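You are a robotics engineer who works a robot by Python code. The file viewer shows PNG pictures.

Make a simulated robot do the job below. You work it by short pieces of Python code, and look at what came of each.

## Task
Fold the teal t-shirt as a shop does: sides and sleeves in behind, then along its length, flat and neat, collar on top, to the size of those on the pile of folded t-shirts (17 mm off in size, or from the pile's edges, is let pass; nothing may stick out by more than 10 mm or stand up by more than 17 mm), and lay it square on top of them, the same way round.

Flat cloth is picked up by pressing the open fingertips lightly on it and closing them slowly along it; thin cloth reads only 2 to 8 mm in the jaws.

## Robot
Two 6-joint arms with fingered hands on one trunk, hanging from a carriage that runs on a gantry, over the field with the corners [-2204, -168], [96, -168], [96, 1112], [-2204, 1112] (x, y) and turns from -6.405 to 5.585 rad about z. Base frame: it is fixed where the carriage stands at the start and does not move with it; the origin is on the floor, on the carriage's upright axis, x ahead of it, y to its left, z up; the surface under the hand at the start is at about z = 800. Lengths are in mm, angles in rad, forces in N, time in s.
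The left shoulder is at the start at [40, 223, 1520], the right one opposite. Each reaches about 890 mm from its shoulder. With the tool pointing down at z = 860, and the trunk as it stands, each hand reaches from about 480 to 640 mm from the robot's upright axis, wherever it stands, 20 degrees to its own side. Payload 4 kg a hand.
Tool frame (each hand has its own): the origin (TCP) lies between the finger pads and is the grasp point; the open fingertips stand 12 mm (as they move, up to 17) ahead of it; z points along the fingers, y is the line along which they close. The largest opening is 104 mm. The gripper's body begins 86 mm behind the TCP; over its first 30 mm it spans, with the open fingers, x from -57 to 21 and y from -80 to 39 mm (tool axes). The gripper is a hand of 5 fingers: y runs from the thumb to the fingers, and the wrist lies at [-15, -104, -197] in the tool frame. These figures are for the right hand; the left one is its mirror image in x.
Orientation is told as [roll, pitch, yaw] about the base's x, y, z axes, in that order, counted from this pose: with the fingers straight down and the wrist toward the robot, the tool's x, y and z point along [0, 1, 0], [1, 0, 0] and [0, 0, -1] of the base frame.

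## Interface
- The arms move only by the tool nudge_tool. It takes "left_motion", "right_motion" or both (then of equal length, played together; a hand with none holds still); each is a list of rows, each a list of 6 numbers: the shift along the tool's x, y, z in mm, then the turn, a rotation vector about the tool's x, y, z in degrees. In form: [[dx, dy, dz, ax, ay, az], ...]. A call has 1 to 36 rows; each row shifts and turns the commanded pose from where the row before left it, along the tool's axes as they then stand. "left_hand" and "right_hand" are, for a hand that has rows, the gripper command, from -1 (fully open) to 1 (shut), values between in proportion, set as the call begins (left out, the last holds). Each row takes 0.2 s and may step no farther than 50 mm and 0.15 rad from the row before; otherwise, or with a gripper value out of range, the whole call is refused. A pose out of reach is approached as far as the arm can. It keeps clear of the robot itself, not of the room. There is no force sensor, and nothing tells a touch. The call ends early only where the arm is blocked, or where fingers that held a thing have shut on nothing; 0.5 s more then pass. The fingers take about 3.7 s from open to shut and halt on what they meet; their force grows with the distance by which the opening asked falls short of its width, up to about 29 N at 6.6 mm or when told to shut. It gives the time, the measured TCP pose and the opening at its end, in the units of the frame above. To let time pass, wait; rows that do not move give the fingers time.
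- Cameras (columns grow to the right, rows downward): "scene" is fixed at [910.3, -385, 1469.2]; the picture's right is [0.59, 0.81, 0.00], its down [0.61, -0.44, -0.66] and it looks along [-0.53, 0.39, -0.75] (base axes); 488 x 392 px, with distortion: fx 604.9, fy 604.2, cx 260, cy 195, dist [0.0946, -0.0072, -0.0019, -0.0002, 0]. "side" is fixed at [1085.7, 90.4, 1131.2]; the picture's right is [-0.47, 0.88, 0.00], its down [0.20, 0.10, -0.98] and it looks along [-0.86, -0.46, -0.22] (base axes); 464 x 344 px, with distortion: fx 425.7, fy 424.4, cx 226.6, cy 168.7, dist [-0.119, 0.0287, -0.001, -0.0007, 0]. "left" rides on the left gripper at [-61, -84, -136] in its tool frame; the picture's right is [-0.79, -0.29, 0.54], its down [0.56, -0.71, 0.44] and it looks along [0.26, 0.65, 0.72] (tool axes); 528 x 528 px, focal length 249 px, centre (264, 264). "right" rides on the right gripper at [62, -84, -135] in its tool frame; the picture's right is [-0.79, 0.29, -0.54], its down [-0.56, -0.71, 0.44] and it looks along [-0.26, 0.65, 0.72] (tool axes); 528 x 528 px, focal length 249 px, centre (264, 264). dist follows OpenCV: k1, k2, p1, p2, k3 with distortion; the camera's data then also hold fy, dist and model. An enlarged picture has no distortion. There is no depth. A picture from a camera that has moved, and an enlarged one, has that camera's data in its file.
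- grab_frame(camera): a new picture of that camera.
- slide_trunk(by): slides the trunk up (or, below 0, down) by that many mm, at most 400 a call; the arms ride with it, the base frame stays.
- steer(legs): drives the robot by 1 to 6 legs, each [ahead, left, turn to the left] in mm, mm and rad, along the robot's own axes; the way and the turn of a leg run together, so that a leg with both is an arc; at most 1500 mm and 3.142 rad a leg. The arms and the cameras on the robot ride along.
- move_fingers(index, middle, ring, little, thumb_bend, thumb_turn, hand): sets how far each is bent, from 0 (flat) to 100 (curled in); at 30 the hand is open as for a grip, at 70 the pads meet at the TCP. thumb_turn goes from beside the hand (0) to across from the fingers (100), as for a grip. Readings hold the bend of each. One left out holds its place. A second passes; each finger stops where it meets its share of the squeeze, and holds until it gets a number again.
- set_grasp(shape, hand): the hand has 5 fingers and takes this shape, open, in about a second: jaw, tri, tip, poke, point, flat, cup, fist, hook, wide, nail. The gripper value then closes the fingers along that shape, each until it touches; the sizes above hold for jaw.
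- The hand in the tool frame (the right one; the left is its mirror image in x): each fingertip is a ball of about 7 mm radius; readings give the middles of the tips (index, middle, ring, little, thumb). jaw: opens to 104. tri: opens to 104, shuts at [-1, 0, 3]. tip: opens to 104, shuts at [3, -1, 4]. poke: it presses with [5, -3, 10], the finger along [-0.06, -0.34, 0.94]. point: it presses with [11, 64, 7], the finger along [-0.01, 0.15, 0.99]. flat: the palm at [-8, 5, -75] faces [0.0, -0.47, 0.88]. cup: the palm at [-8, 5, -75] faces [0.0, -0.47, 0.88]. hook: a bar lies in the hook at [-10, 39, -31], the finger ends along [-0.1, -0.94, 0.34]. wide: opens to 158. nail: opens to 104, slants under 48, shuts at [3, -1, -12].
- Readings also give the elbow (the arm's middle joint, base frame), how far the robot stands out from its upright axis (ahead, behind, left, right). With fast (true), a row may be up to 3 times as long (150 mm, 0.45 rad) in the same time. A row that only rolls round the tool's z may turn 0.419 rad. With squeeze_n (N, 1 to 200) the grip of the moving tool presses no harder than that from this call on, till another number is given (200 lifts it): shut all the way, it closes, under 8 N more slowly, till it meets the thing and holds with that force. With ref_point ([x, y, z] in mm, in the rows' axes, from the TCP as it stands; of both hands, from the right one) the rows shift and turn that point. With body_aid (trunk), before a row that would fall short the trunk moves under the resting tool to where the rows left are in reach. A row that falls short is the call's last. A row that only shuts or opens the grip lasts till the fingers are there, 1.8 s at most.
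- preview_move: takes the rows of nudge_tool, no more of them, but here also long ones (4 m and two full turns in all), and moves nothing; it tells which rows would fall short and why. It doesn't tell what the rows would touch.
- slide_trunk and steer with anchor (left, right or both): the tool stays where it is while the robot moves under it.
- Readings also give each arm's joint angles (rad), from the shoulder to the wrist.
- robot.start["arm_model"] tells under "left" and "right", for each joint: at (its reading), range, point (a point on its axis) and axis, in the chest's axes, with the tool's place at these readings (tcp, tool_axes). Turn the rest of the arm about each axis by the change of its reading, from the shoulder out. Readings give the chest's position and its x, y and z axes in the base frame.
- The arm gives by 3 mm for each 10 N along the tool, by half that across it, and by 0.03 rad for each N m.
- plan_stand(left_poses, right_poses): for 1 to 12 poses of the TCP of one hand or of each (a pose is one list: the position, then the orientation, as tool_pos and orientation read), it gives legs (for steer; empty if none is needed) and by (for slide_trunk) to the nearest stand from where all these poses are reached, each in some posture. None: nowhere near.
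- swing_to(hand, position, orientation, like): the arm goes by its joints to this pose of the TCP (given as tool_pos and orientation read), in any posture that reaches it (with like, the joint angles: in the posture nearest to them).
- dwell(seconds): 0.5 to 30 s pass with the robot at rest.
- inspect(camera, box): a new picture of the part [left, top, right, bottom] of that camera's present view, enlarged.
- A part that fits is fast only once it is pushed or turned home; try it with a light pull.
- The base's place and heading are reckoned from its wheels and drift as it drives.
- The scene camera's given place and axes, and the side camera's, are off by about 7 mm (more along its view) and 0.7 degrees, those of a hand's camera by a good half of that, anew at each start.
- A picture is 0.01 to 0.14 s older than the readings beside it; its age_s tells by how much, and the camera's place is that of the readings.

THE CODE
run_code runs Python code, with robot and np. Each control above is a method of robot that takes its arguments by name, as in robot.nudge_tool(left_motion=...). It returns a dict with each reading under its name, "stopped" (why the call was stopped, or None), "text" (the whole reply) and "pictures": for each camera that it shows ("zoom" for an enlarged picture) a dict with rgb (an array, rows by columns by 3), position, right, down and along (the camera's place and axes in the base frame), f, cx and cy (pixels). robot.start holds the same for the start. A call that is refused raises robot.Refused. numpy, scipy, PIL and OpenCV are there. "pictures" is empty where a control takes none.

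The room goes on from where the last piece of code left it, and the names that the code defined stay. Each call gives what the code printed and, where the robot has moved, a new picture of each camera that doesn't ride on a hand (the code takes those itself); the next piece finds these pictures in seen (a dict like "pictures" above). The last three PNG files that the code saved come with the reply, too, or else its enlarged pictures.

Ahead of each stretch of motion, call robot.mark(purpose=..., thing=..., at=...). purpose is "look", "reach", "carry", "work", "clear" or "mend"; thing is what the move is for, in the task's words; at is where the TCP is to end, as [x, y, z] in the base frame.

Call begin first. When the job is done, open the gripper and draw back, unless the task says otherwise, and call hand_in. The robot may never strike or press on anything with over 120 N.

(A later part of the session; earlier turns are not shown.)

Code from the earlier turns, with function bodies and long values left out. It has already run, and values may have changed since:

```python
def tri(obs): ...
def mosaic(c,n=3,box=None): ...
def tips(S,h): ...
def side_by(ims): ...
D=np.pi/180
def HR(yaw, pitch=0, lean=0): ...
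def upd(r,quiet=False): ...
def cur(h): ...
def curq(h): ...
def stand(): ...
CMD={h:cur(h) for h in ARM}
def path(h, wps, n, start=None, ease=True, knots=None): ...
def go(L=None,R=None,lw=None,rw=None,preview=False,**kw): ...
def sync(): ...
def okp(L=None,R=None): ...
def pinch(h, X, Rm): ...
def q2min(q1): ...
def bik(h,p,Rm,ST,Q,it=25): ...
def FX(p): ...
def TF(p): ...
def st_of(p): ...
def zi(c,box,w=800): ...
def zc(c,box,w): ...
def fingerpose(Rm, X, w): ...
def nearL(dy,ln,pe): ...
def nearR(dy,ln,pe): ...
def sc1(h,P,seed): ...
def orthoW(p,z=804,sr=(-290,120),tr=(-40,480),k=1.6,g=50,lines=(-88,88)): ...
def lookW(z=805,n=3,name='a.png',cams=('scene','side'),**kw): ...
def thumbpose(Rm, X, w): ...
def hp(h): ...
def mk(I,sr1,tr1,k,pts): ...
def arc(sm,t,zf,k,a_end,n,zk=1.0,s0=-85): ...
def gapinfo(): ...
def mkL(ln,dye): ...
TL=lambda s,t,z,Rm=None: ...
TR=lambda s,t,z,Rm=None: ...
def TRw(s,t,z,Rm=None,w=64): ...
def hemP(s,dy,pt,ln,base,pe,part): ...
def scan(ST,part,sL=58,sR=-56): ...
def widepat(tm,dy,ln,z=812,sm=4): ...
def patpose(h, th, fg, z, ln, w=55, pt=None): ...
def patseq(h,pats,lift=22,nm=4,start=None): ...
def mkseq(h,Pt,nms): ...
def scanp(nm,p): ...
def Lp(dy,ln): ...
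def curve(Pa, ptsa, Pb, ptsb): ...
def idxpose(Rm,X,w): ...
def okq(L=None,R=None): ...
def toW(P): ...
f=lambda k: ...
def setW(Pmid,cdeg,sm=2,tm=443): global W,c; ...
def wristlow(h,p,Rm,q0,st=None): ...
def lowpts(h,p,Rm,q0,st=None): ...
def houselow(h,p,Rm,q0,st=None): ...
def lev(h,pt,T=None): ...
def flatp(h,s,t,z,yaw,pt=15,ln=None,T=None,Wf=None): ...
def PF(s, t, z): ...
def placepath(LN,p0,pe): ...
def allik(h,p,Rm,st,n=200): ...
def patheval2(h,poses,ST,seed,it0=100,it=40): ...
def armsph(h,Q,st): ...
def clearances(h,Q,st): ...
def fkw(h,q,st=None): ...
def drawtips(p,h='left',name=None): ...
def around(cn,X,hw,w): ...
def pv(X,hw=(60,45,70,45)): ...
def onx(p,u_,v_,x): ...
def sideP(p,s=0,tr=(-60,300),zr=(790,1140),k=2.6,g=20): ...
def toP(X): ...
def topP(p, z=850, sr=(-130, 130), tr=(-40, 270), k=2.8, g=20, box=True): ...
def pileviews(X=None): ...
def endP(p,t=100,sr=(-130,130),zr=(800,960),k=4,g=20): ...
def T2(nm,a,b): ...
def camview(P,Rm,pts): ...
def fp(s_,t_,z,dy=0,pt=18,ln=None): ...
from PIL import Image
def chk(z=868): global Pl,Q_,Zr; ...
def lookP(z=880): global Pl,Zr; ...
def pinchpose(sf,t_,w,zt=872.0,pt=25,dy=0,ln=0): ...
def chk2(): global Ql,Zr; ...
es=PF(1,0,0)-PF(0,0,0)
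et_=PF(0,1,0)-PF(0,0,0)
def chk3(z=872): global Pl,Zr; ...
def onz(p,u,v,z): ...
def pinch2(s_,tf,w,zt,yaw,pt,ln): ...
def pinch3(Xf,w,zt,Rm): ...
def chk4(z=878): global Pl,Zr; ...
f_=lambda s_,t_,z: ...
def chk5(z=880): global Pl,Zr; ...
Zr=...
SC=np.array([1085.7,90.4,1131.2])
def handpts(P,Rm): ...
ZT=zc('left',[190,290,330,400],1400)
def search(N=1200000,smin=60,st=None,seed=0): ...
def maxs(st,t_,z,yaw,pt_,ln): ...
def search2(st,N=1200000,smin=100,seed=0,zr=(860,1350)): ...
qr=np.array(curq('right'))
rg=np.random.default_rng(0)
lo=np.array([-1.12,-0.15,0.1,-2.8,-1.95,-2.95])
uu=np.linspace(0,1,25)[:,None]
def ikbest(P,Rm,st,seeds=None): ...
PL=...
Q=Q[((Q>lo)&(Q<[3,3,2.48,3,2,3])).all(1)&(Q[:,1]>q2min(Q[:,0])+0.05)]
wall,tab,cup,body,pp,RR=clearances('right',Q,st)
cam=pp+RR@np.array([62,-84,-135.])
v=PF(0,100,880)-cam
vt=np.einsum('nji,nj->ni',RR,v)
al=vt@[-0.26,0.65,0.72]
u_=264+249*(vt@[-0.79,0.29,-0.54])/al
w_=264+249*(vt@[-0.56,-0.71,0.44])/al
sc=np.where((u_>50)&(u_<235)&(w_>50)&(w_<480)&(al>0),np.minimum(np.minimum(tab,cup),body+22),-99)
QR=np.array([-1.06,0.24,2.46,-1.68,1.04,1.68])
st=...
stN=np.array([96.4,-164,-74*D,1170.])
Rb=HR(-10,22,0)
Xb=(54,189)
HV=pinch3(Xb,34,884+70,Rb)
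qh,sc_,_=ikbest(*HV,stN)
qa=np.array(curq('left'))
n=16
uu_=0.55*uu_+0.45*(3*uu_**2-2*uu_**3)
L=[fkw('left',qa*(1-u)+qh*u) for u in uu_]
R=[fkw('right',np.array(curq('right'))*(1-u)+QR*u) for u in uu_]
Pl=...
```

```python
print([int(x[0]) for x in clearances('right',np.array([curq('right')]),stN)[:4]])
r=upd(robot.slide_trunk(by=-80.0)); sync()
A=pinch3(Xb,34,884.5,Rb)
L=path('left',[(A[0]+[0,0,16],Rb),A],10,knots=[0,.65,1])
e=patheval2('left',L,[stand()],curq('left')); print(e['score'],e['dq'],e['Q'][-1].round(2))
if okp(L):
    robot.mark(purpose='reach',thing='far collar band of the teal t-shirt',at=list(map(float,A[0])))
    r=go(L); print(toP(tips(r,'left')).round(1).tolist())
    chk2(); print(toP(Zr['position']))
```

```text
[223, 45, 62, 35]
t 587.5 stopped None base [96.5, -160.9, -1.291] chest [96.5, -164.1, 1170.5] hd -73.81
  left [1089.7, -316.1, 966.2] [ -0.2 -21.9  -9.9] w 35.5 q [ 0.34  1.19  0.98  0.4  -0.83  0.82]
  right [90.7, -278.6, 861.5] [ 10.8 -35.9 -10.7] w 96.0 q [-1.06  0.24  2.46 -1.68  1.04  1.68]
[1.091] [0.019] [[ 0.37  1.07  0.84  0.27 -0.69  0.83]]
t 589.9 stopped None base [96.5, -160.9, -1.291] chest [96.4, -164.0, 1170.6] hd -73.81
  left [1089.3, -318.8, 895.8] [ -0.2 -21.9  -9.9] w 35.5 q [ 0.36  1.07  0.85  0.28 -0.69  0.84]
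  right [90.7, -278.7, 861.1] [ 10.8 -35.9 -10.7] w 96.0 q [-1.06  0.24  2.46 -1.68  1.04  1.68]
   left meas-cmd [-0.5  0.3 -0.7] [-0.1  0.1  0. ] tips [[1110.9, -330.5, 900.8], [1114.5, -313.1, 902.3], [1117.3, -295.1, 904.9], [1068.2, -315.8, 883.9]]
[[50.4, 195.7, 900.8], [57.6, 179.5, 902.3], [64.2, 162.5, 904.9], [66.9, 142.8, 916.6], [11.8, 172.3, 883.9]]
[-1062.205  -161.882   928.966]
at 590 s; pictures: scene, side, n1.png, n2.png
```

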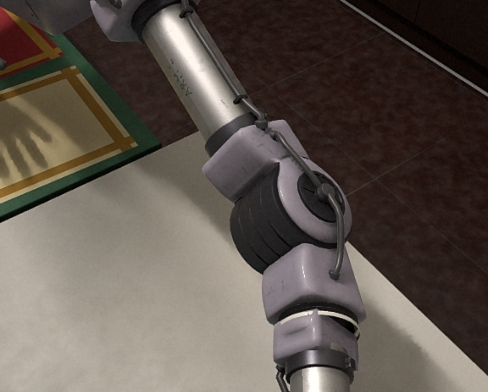

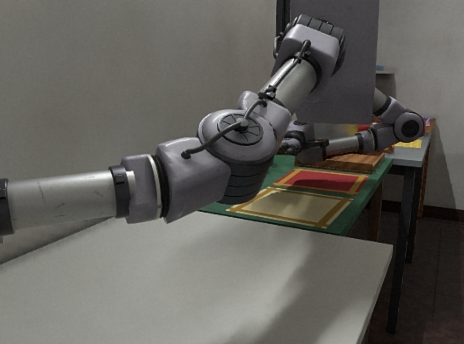

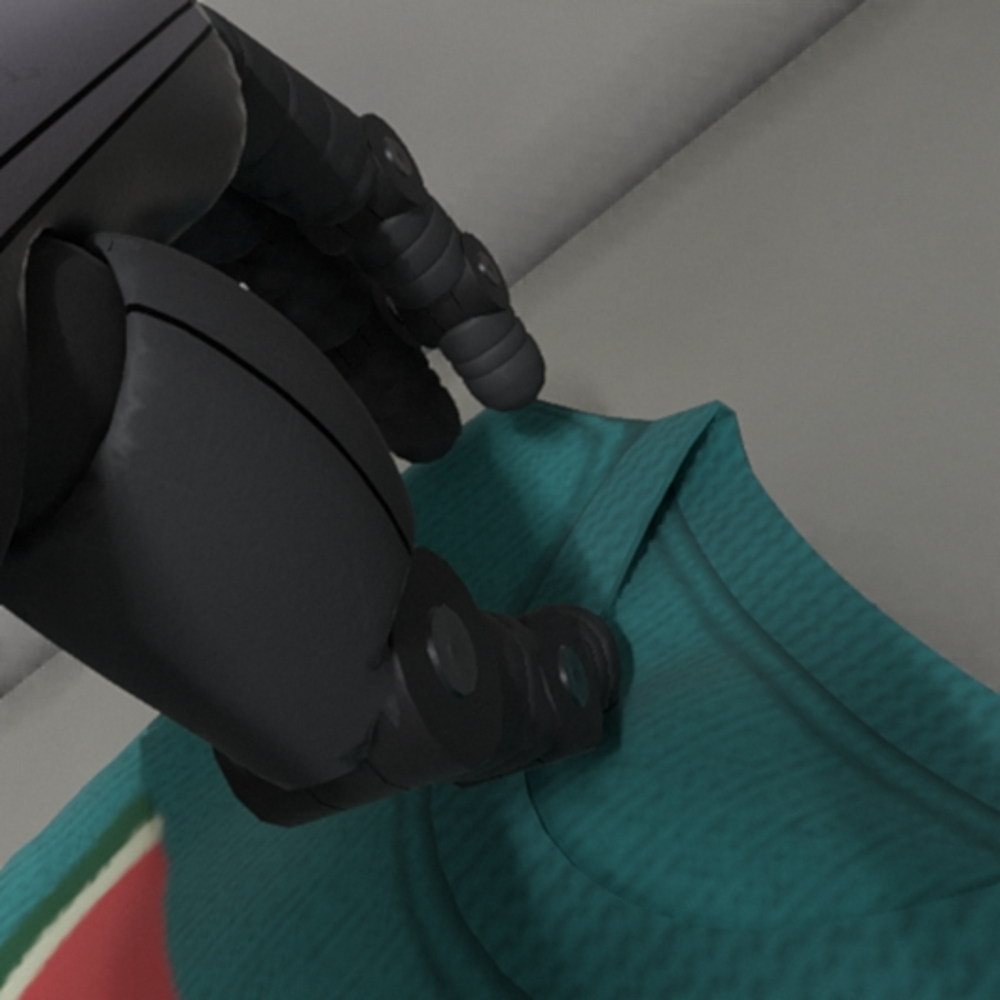

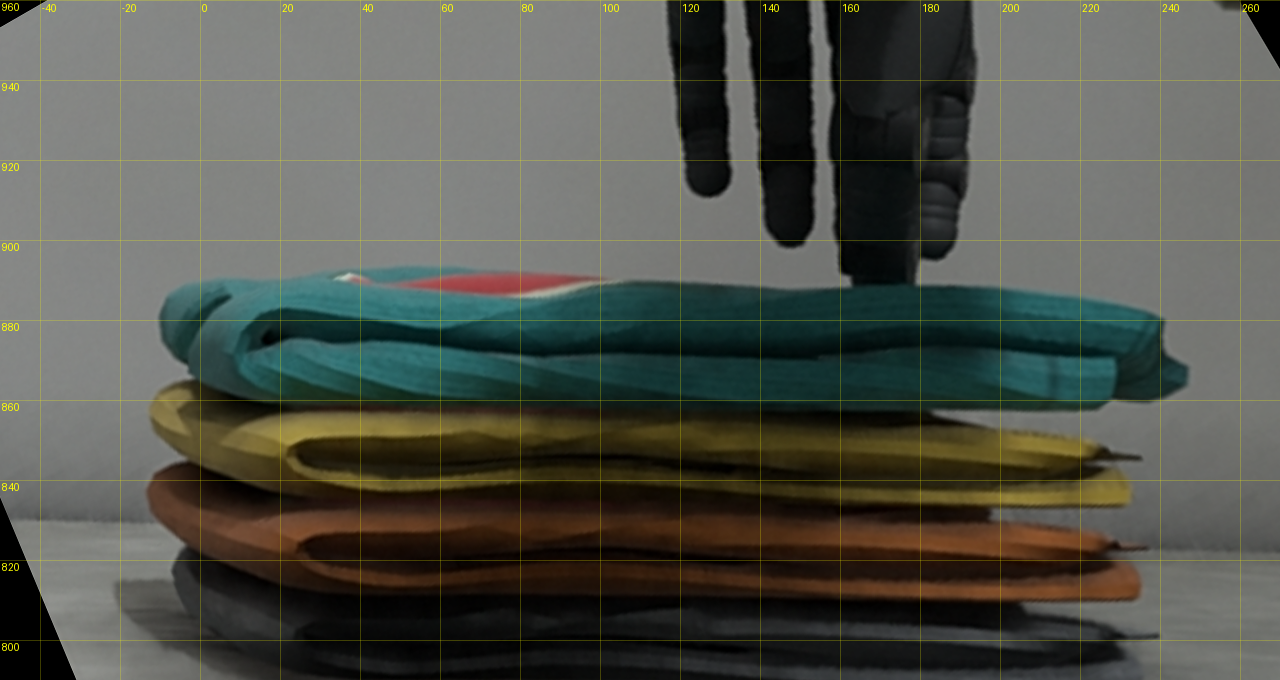

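```python
L=[pinch3(X,w,z,HR(y,p,0)) for X,w,z,y,p in (((52,190),33,883.5,-6,22),((52,190),28,882.5,-3,21),((52,190),22.5,882,-2,20),((52,189),17,881.5,-3,19),((52,188),12,881,-4,18),((52,188),8,880.5,-4,17.5))]
L+=[L[-1]]*4
e=patheval2('left',L,[stand()],curq('left')); print(e['score'],e['dq'],e['Q'][-1].round(2))
if okp(L):
    robot.mark(purpose='mend',thing='far shoulder of the teal t-shirt, pinched',at=list(map(float,L[-1][0])))
    r=go(L,lw=0); gapinfo(); print(toP(tips(r,'left')).round(1).tolist(), r['left_bend'])
    chk2()
```

```text
[0.789] [0.099] [[ 0.75  0.96  0.51  0.1  -0.7   0.69]]
t 592.6 stopped None base [96.5, -160.9, -1.291] chest [96.4, -164.0, 1170.6] hd -73.81
  left [1099.0, -321.7, 886.3] [  0.  -17.5  -4.1] w 0.0 q [ 0.74  0.96  0.52  0.11 -0.7   0.69]
  right [90.7, -278.7, 861.1] [ 10.8 -35.9 -10.7] w 96.0 q [-1.06  0.24  2.46 -1.68  1.04  1.68]
   left meas-cmd [-0.3  0.1 -0.5] [ 0.   0.  -0.1] tips [[1104.2, -327.9, 883.5], [1101.2, -312.0, 882.4], [1100.9, -295.9, 884.8], [1097.1, -320.3, 882.6]]
left thumb-index 10.4 thumb-middle 9.2 0.0
right thumb-index 50.6 thumb-middle 74.8 96.0
[[44.3, 191.7, 883.5], [44.9, 175.6, 882.4], [48.0, 159.8, 884.8], [50.2, 142.2, 897.2], [39.1, 182.8, 882.6]] [70.0, 71.0, 72.0, 72.0, 70.0, 100.0]
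at 593 s; pictures: scene, side, n1.png, n2.png
```

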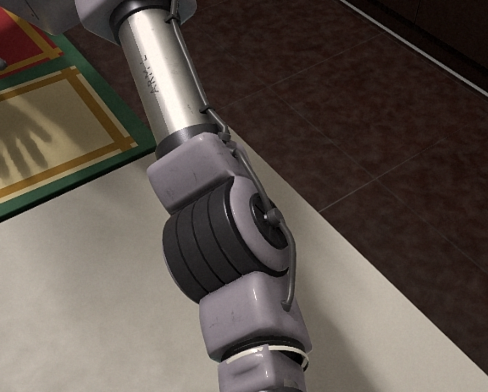

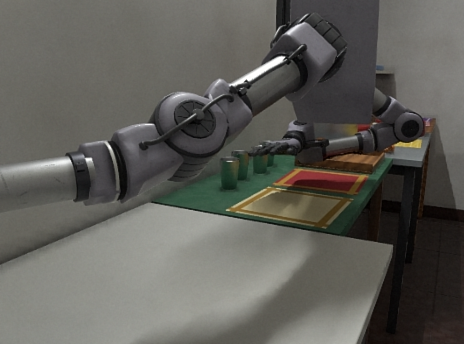

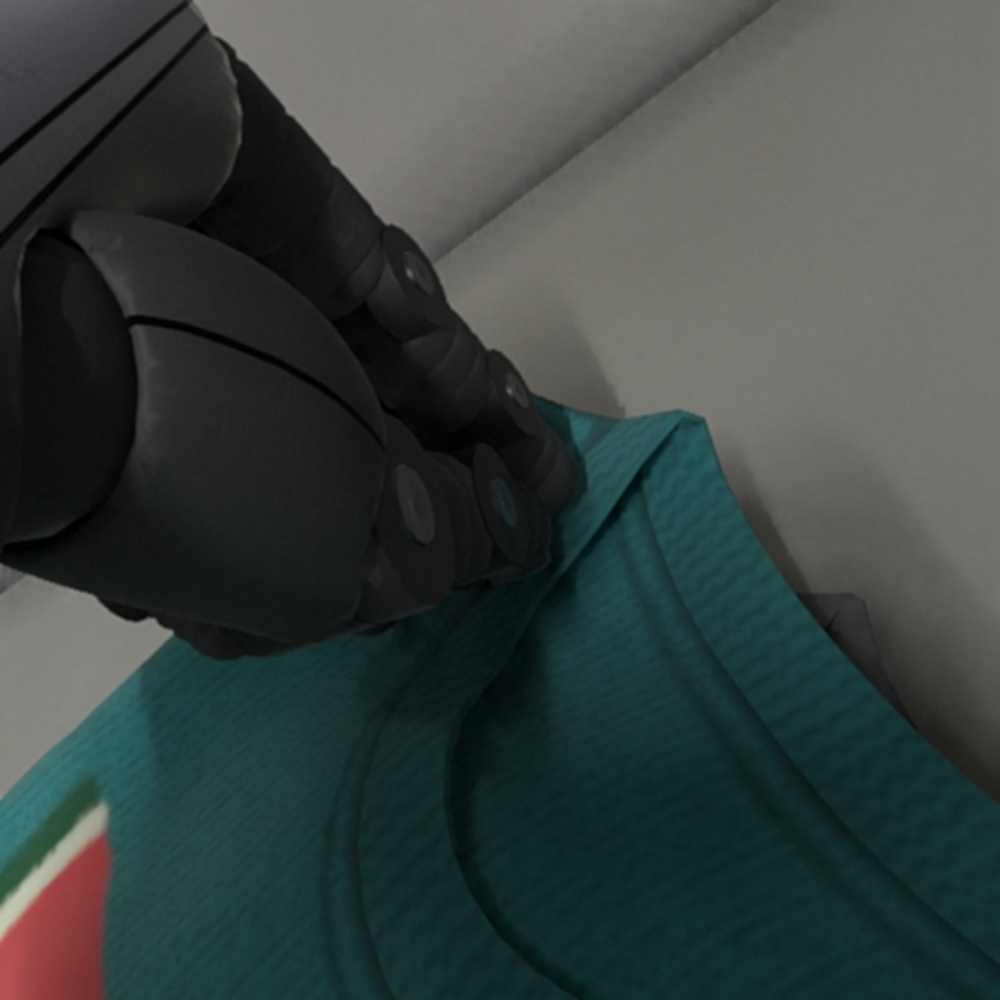

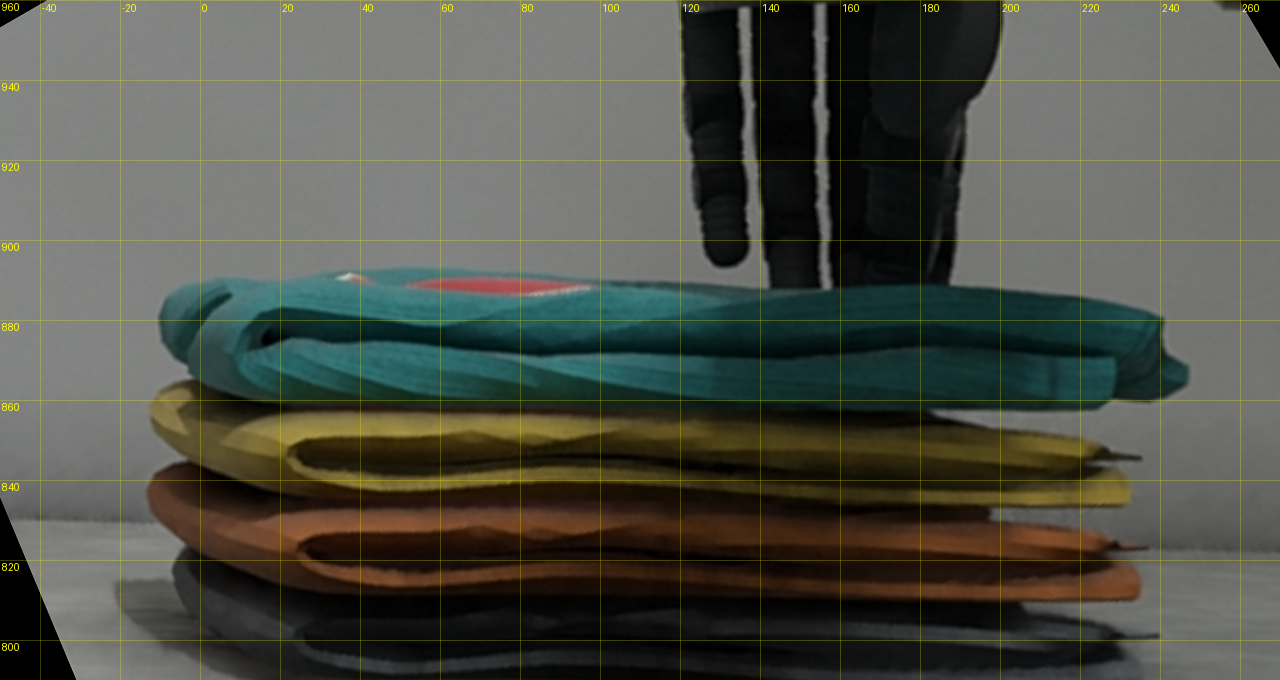

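```python
k=1056/900
Image.fromarray(Pl['rgb'][700:1000,620:920]).resize((1200,1200),Image.BICUBIC).save('n1.png')
Qz=zc('left',[250,240,370,360],1200); Image.fromarray(Qz['rgb']).save('n2.png')
```

```text
at 595 s; pictures: n1.png, n2.png
```

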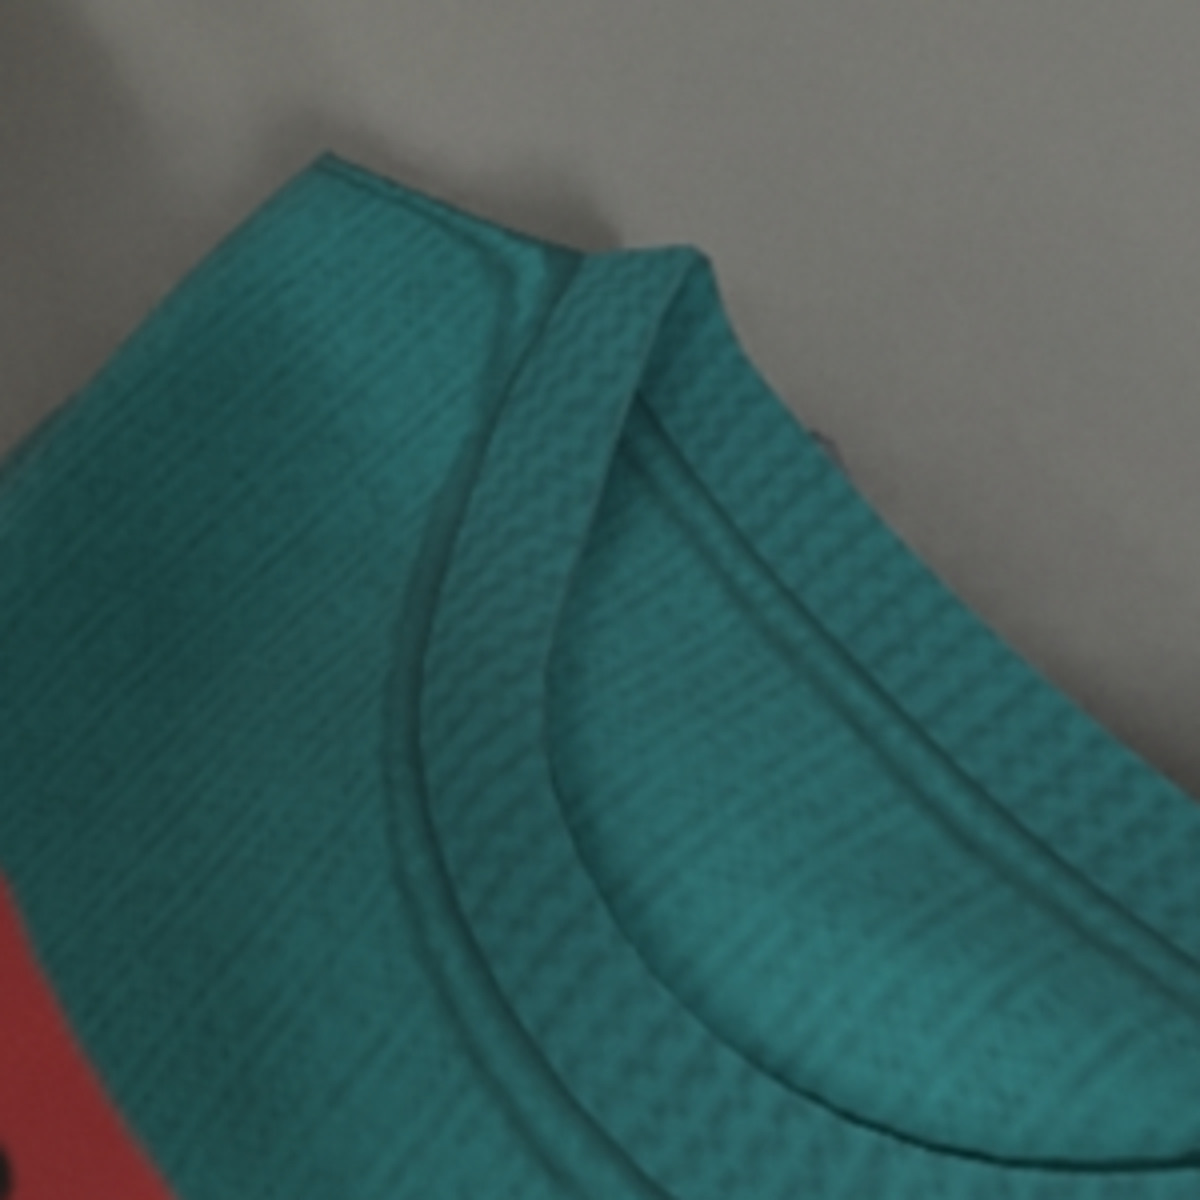

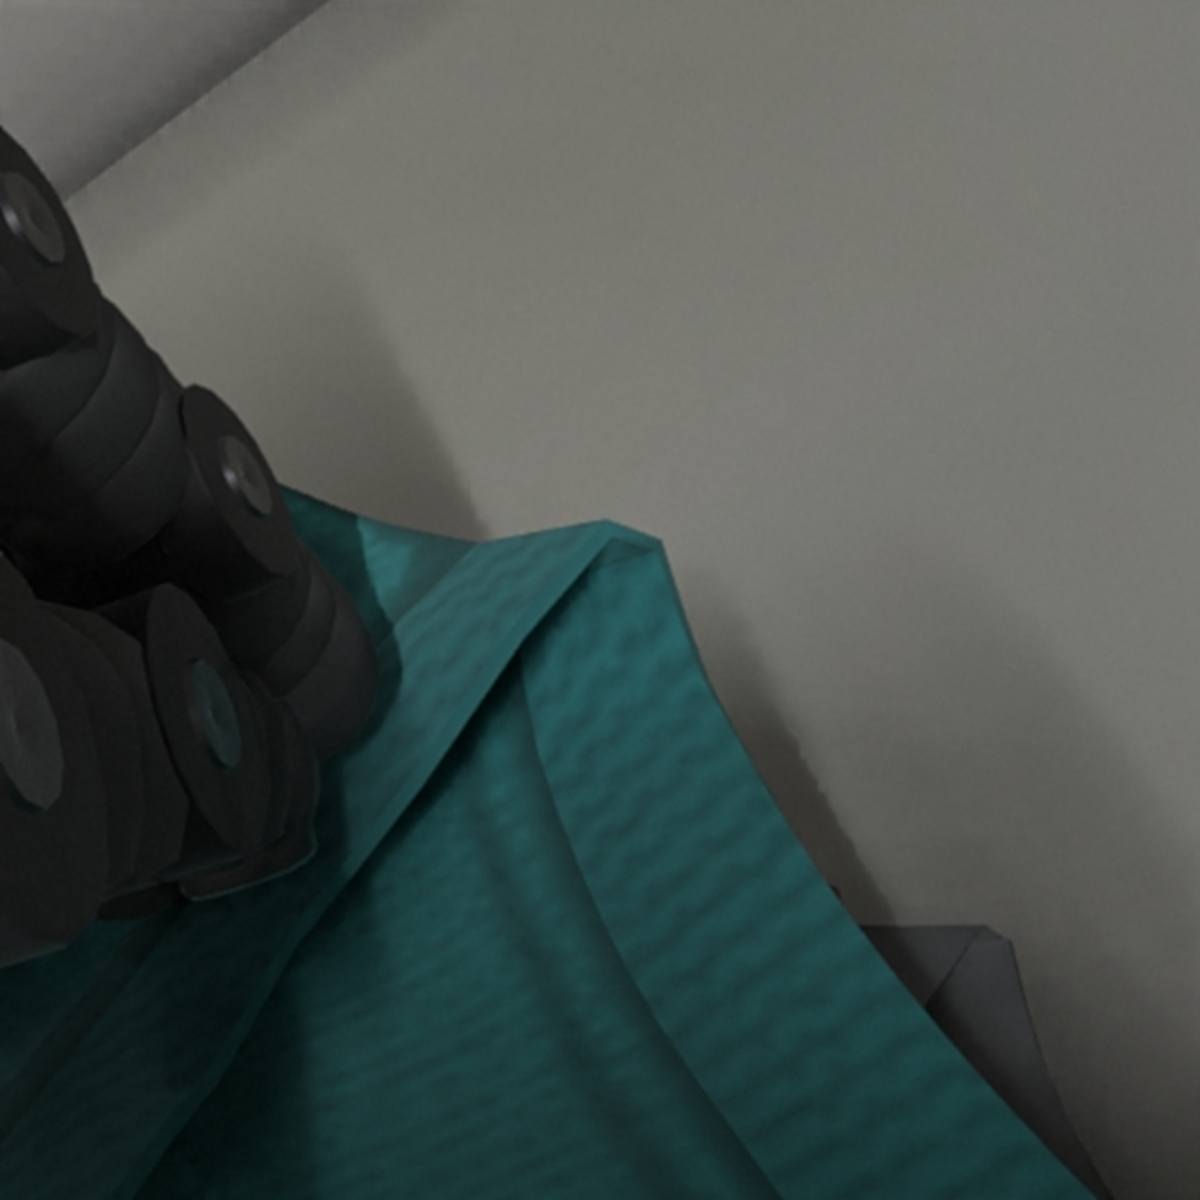

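```python
c=lambda u,v:(Pl,620+u/4,700+v/4)
def T3(nm,*o):
    X,e=tri(list(o)); print(nm,toP(X).round(1),e)
T3('tip',c(692,246),(Qz,604,521),(ZT,1263,1024)); T3('tip2',c(692,246),(Qz,604,521))
T3('band root',c(585,254),(Qz,480,543),(ZT,1228,960)); T3('band root2',c(585,254),(Qz,480,543))
T3('corner',c(329,152),(ZT,1205,735))
print([onz(*c(640,385),z) for z in (870,875)],[onz(Qz,520,650,z) for z in (870,875)])
```

```text
tip [ 38.7 214.6 876.3] [1.6 1.4 1.9]
tip2 [ 35.7 214.9 881. ] [0.7 0.7]
band root [ 47.8 206.1 875.2] [0.7 1.6 2.2]
band root2 [ 47.  206.8 877.4] [0.3 0.3]
corner [ 83.6 192.7 874.6] [1.6 1.6]
[array([ 35.7, 199.1, 870. ]), array([ 33. , 198.8, 875. ])] [array([ 44.1, 203.8, 870. ]), array([ 38.6, 203.9, 875. ])]
at 595 s; pictures: none, as the robot has not moved
```

```python
Rb=HR(-2,21,0); Xb=(52,199)
A=pinch3(Xb,32,875,Rb)
L=path('left',[pinch3((54,195),18,889,Rb),pinch3(Xb,32,886,Rb),A],11,knots=[0,.3,.6,1])
Lc=[pinch3(Xb,w,z,HR(-2,p,0)) for w,z,p in ((27,874.6,21),(21.5,874.4,20),(16,874.4,19),(11,874.4,18),(8,874.4,18))]; Lc+=[Lc[-1]]*4
e=patheval2('left',L+Lc,[stand()],curq('left')); print(e['score'],e['dq'],e['Q'][-1].round(2))
if okp(L+Lc):
    robot.mark(purpose='mend',thing='far shoulder of the teal t-shirt, pinched again',at=list(map(float,Lc[-1][0])))
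    r=go(L,lw=32); print(toP(tips(r,'left')).round(1).tolist())
    chk2()
```

```text
[0.17] [0.136] [[ 0.96  0.9   0.24 -0.11 -0.58  0.73]]
t 600.0 stopped None base [96.5, -160.9, -1.291] chest [96.4, -164.0, 1170.6] hd -73.81
  left [1090.2, -332.2, 885.9] [  0.1 -20.7  -2. ] w 32.6 q [ 0.6   0.95  0.66  0.02 -0.75  0.89]
  right [90.7, -278.7, 861.1] [ 10.8 -35.9 -10.7] w 96.0 q [-1.06  0.24  2.46 -1.68  1.04  1.68]
   left meas-cmd [-0.3  0.4 -0.3] [0.1 0.3 0. ] tips [[1113.3, -340.4, 891.0], [1113.3, -322.8, 890.9], [1112.5, -305.5, 893.7], [1068.3, -332.0, 875.1]]
[[50.6, 205.9, 891.0], [54.4, 188.7, 890.9], [57.2, 171.6, 893.7], [59.5, 150.9, 905.4], [8.4, 188.1, 875.1]]
at 600 s; pictures: scene, side, n1.png, n2.png
```

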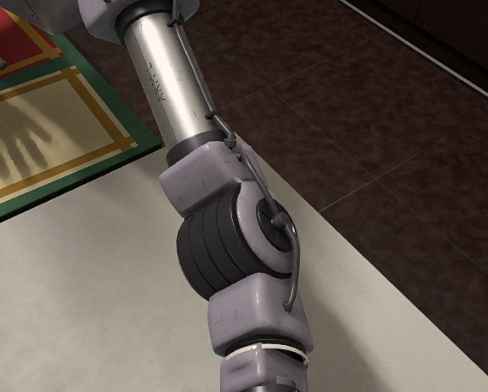

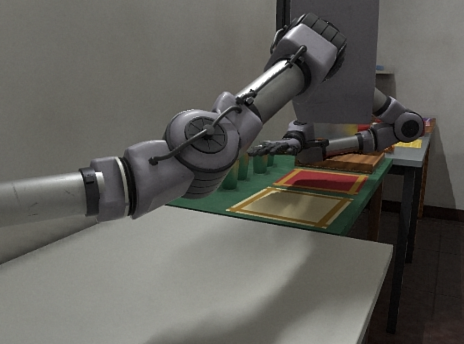

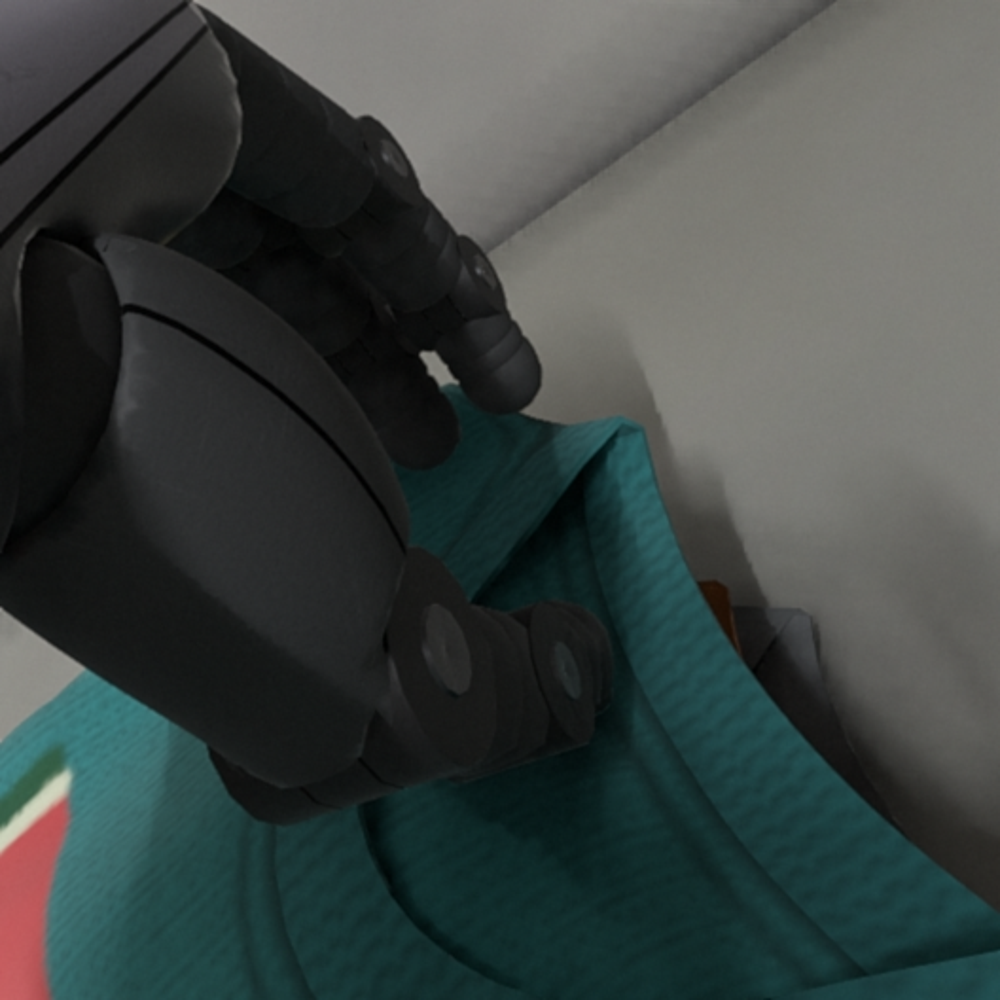

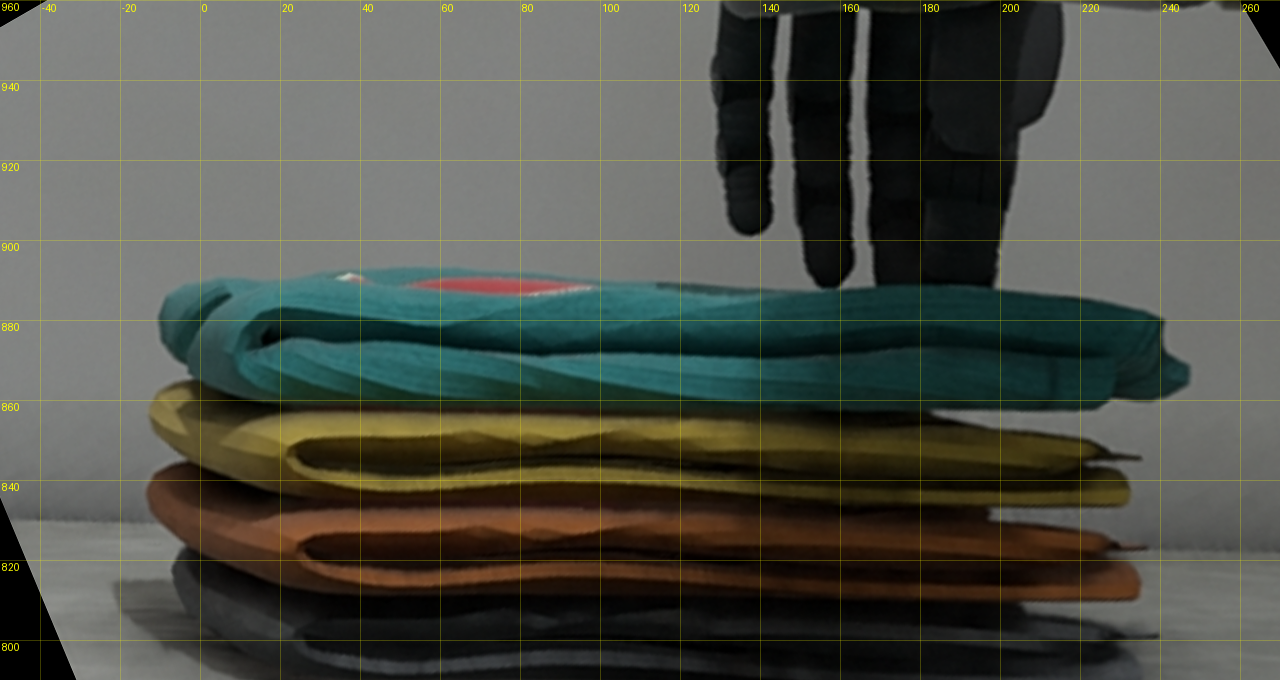

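```python
Lc=[pinch3((52,198),w,z,HR(y,p,0)) for w,z,y,p in ((27,874.8,-2,21),(21.5,874.6,-3,21),(16,874.5,-4,20.5),(11,874.4,-5,20),(8,874.3,-5,20))]; Lc+=[Lc[-1]]*4
if okp(Lc):
    r=go(Lc,lw=0); gapinfo(); print(toP(tips(r,'left')).round(1).tolist())
    Q1=around('left',CMD['left'][0],110,900)
    P0,Rp=CMD['left']
    L=path('left',[(P0+[0,0,14]-es*2-et_*1.5,Rp),(P0+[0,0,36]-es*9-et_*7,HR(-8,21,0))],8)
    if okp(L):
        robot.mark(purpose='mend',thing='far shoulder of the teal t-shirt, turned back to reach the side panel',at=list(map(float,PF(-70,93,912))))
        r=go(L); gapinfo()
        chk2(); side_by([Image.fromarray(Q1['rgb']),Image.fromarray(Ql['rgb']).resize((900,900))]).save('n1.png')
```

```text
t 602.9 stopped None base [96.5, -160.9, -1.291] chest [96.4, -164.1, 1170.6] hd -73.81
  left [1101.7, -330.7, 880.5] [ -0.2 -20.   -4.9] w 0.0 q [ 0.74  0.94  0.48  0.04 -0.63  0.73]
  right [90.7, -278.7, 861.1] [ 10.8 -35.9 -10.7] w 96.0 q [-1.06  0.24  2.46 -1.68  1.04  1.68]
   left meas-cmd [ 0.2  0.7 -0.5] [-0.2  0.  -0. ] tips [[1106.8, -337.4, 877.0], [1102.7, -320.4, 875.8], [1103.8, -304.0, 880.5], [1102.4, -329.6, 878.6]]
left thumb-index 9.1 thumb-middle 9.6 0.0
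right thumb-index 50.6 thumb-middle 74.8 96.0
[[44.9, 201.6, 877.0], [44.5, 184.1, 875.8], [49.1, 168.3, 880.5], [50.9, 151.3, 892.0], [42.2, 193.0, 878.6]]
t 605.0 stopped None base [96.5, -160.9, -1.291] chest [96.3, -163.9, 1170.6] hd -73.81
  left [1091.1, -326.3, 916.0] [ -0.3 -20.7  -7.9] w 0.0 q [ 0.48  1.05  0.82  0.24 -0.77  0.78]
  right [90.6, -278.4, 861.0] [ 10.8 -35.9 -10.7] w 96.0 q [-1.06  0.24  2.46 -1.68  1.04  1.68]
   left meas-cmd [-0.1  0.2 -1. ] [-0.2  0.4 -0. ] tips [[1095.9, -333.2, 912.6], [1092.7, -316.0, 911.3], [1094.6, -299.7, 916.0], [1091.9, -325.2, 914.1]]
left thumb-index 9.1 thumb-middle 9.6 0.0
right thumb-index 50.6 thumb-middle 74.8 96.0
at 605 s; pictures: scene, side, n2.png, n1.png
```

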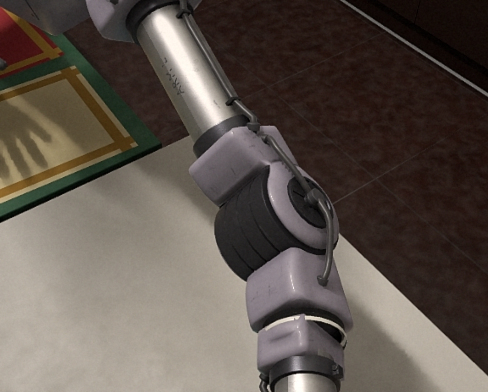

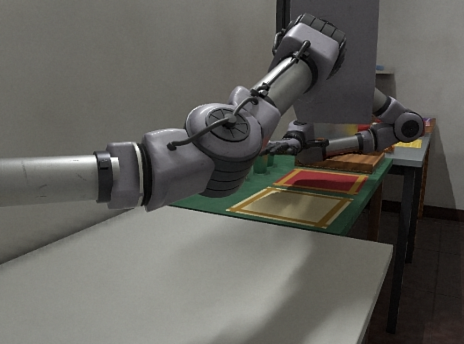

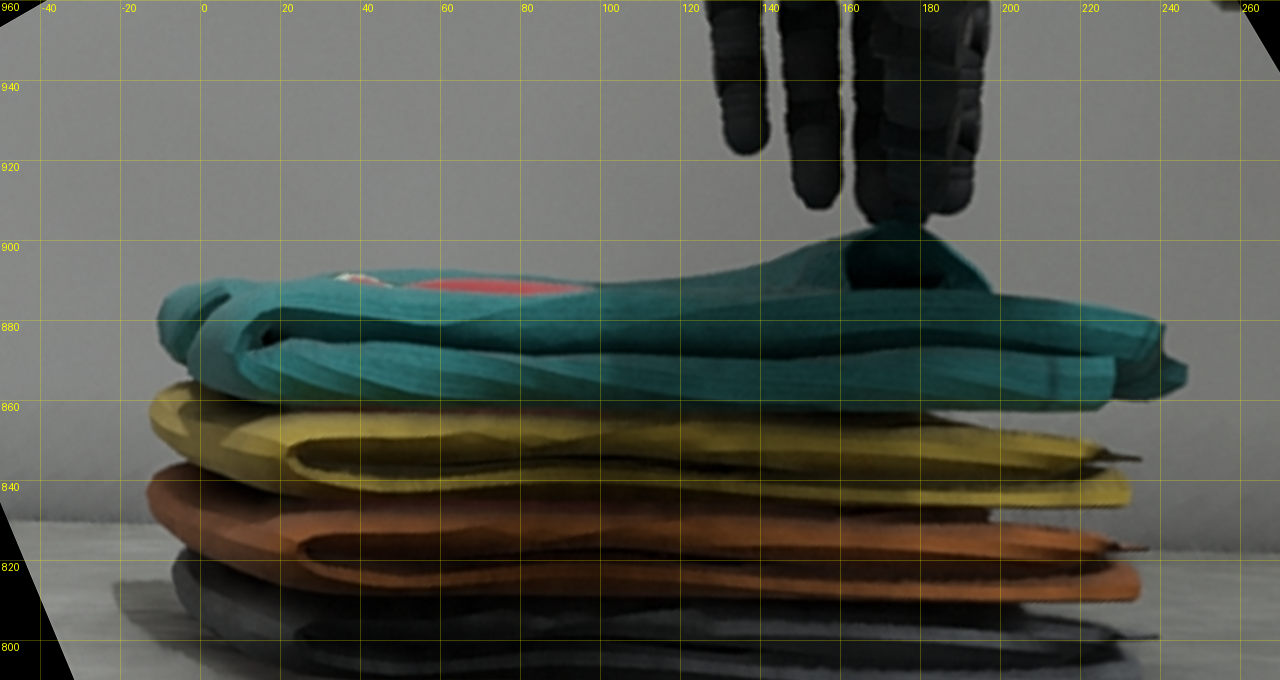

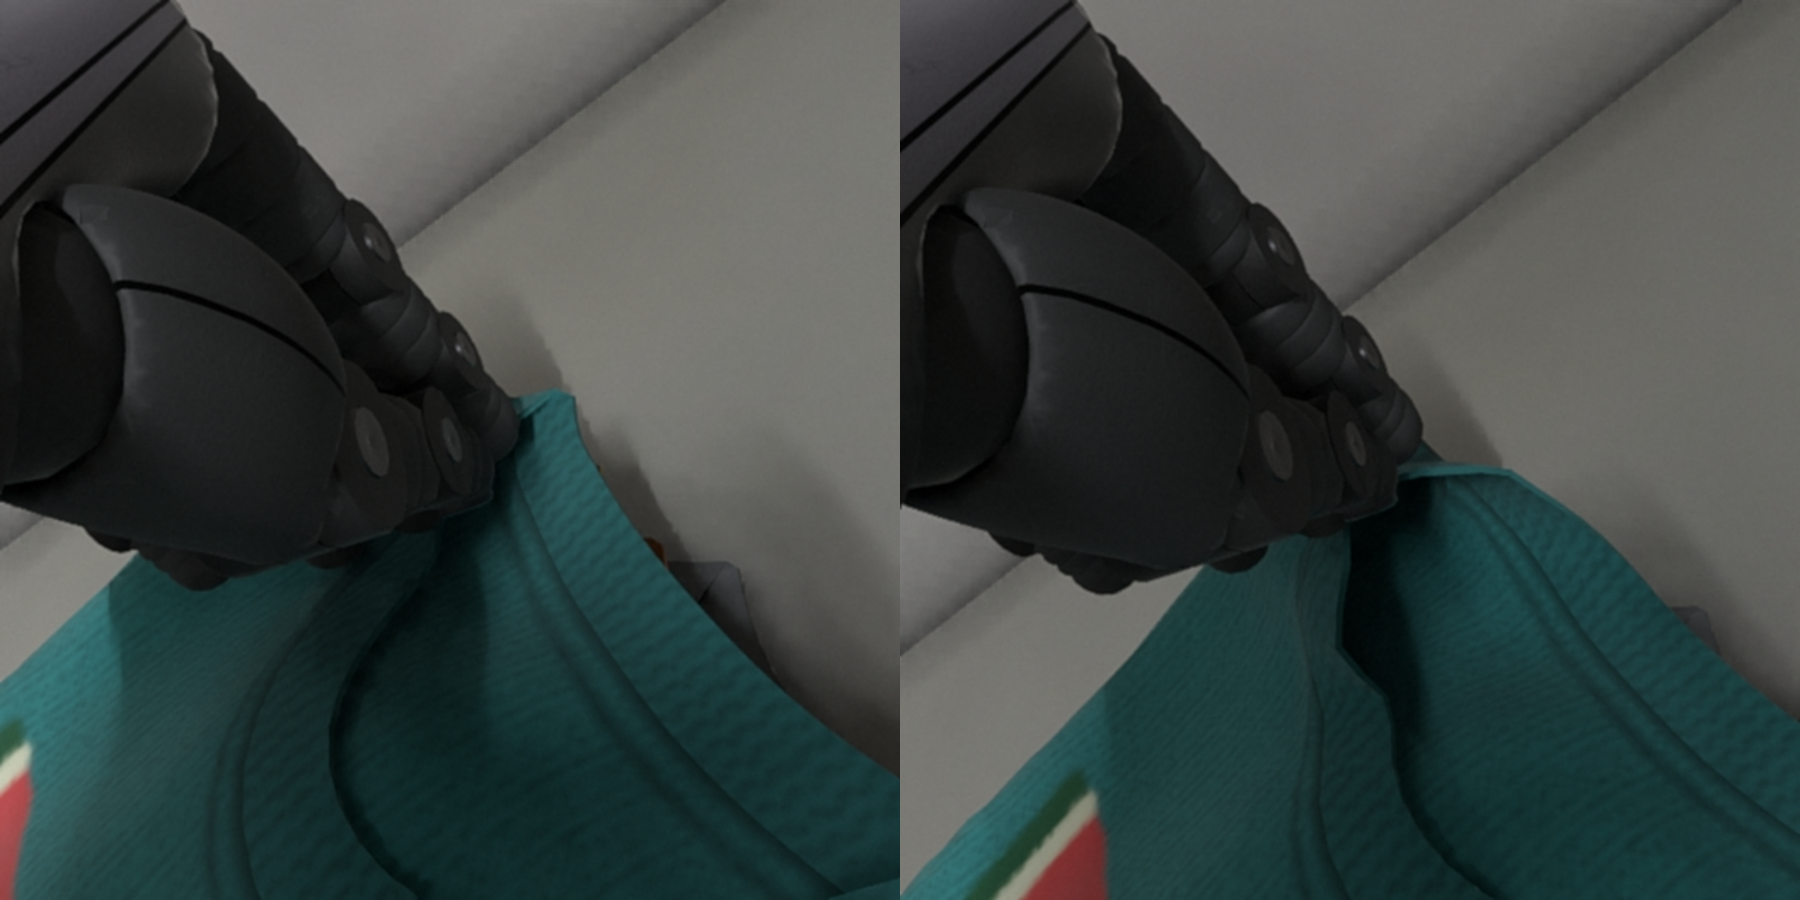

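```python
print(toP(CMD['left'][0]).round(1))
s0=stand()
for X in ((24,176,940),(16,168,952),(8,160,962)):
    q=np.array([curq('left')]); out=[]
    r_=bik('left',PF(*X),HR(-8,21,0),[s0],q.copy(),60); q=r_['q']
    for cz in (1170,1220,1270,1300,1330):
        st=s0.copy(); st[3]=cz; r_=bik('left',PF(*X),HR(-8,21,0),[st],q.copy(),60); q=r_['q']; out.append((cz,round(float(r_['err'][0]),1),round(float(r_['sv'][0])),q[0,:3].round(2).tolist()))
    print(X,out)
for cz in (1300,1320,1340):
    st=s0.copy(); st[3]=cz
    for yw_ in (-8,5):
        ps=path('left',[(PF(-10,145,972),HR(-8,20,0)),(PF(-45,115,958),HR((yw_-8)/2,19,0)),(PF(-75,90,920),HR(yw_,18,0))],12,start=(PF(16,168,952),HR(-8,21,0)))
        e=patheval2('left',ps,[st],[0.3,0.95,0.8,0.0,-0.5,1.0]); print(cz,yw_,e['score'].round(2),e['sv'].round(0),e['Q'][-1,0].round(2))
```

```text
[ 32.  187.6 917. ]
(24, 176, 940) [(1170, 0.0, 35, [0.3, 1.16, 1.0]), (1220, 0.2, 42, [0.32, 1.07, 0.9]), (1270, 0.0, 42, [0.38, 0.98, 0.74]), (1300, 0.1, 35, [0.46, 0.92, 0.59]), (1330, 0.1, 9, [0.65, 0.86, 0.27])]
(16, 168, 952) [(1170, 0.0, 24, [0.1, 1.28, 1.11]), (1220, 0.1, 37, [0.15, 1.16, 1.02]), (1270, 0.1, 45, [0.23, 1.05, 0.89]), (1300, 0.0, 45, [0.29, 0.98, 0.79]), (1330, 0.1, 40, [0.37, 0.92, 0.64])]
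(8, 160, 962) [(1170, 19.1, 3, [-0.23, 1.48, 1.22]), (1220, 0.0, 27, [-0.68, 1.64, 1.16]), (1270, 0.0, 33, [-1.11, 1.8, 1.03]), (1300, 76.4, 26, [-1.15, 1.86, 0.94]), (1330, 171.6, 25, [-1.15, 1.85, 0.94])]
1300 -8 [-1.] [3.] [-0.68  1.3   1.44  0.14 -0.71  1.92]
1300 5 [-1.] [0.] [-0.68  1.38  1.44  0.24 -0.94  2.05]
1320 -8 [-1.] [5.] [-0.92  1.47  1.35  0.02 -0.63  2.31]
1320 5 [0.84] [25.] [-0.45  1.17  1.37  0.12 -0.97  1.82]
1340 -8 [0.97] [29.] [-0.58  1.2   1.3   0.01 -0.67  1.88]
1340 5 [1.46] [44.] [-0.35  1.07  1.3   0.05 -0.95  1.74]
at 605 s; pictures: none, as the robot has not moved
```

```python
L=path('left',[(PF(25,179,938),HR(-8,21,0)),(PF(17,169,952),HR(-8,21,0))],7)
def chk6():
    global Zr,Pl
    Pl=TF(mosaic('left',2)); Image.fromarray(Pl['rgb'][350:1056,200:906]).resize((1000,1000),Image.BICUBIC).save('n1.png')
    Zr=around('right',PF(0,110,890),44,1500); sideP(Zr,tr=(-50,270),zr=(790,1000),k=4).save('n2.png')
if okp(L):
    r=go(L); gapinfo(); chk6()
```

```text
t 606.8 stopped None base [96.5, -160.9, -1.291] chest [96.4, -164.1, 1170.6] hd -73.81
  left [1072.9, -311.0, 951.4] [ -0.3 -20.8  -7.8] w 0.0 q [ 0.12  1.26  1.1   0.43 -0.85  1.03]
  right [90.7, -278.8, 861.0] [ 10.8 -35.9 -10.7] w 96.0 q [-1.06  0.24  2.46 -1.68  1.04  1.68]
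   left meas-cmd [ 0.3  0.5 -0.6] [-0.2  0.2  0.1] tips [[1077.7, -317.9, 948.0], [1074.5, -300.7, 946.7], [1076.3, -284.4, 951.4], [1073.7, -309.9, 949.5]]
left thumb-index 9.1 thumb-middle 9.6 0.0
right thumb-index 50.6 thumb-middle 74.8 96.0
at 608 s; pictures: scene, side, n1.png, n2.png
```

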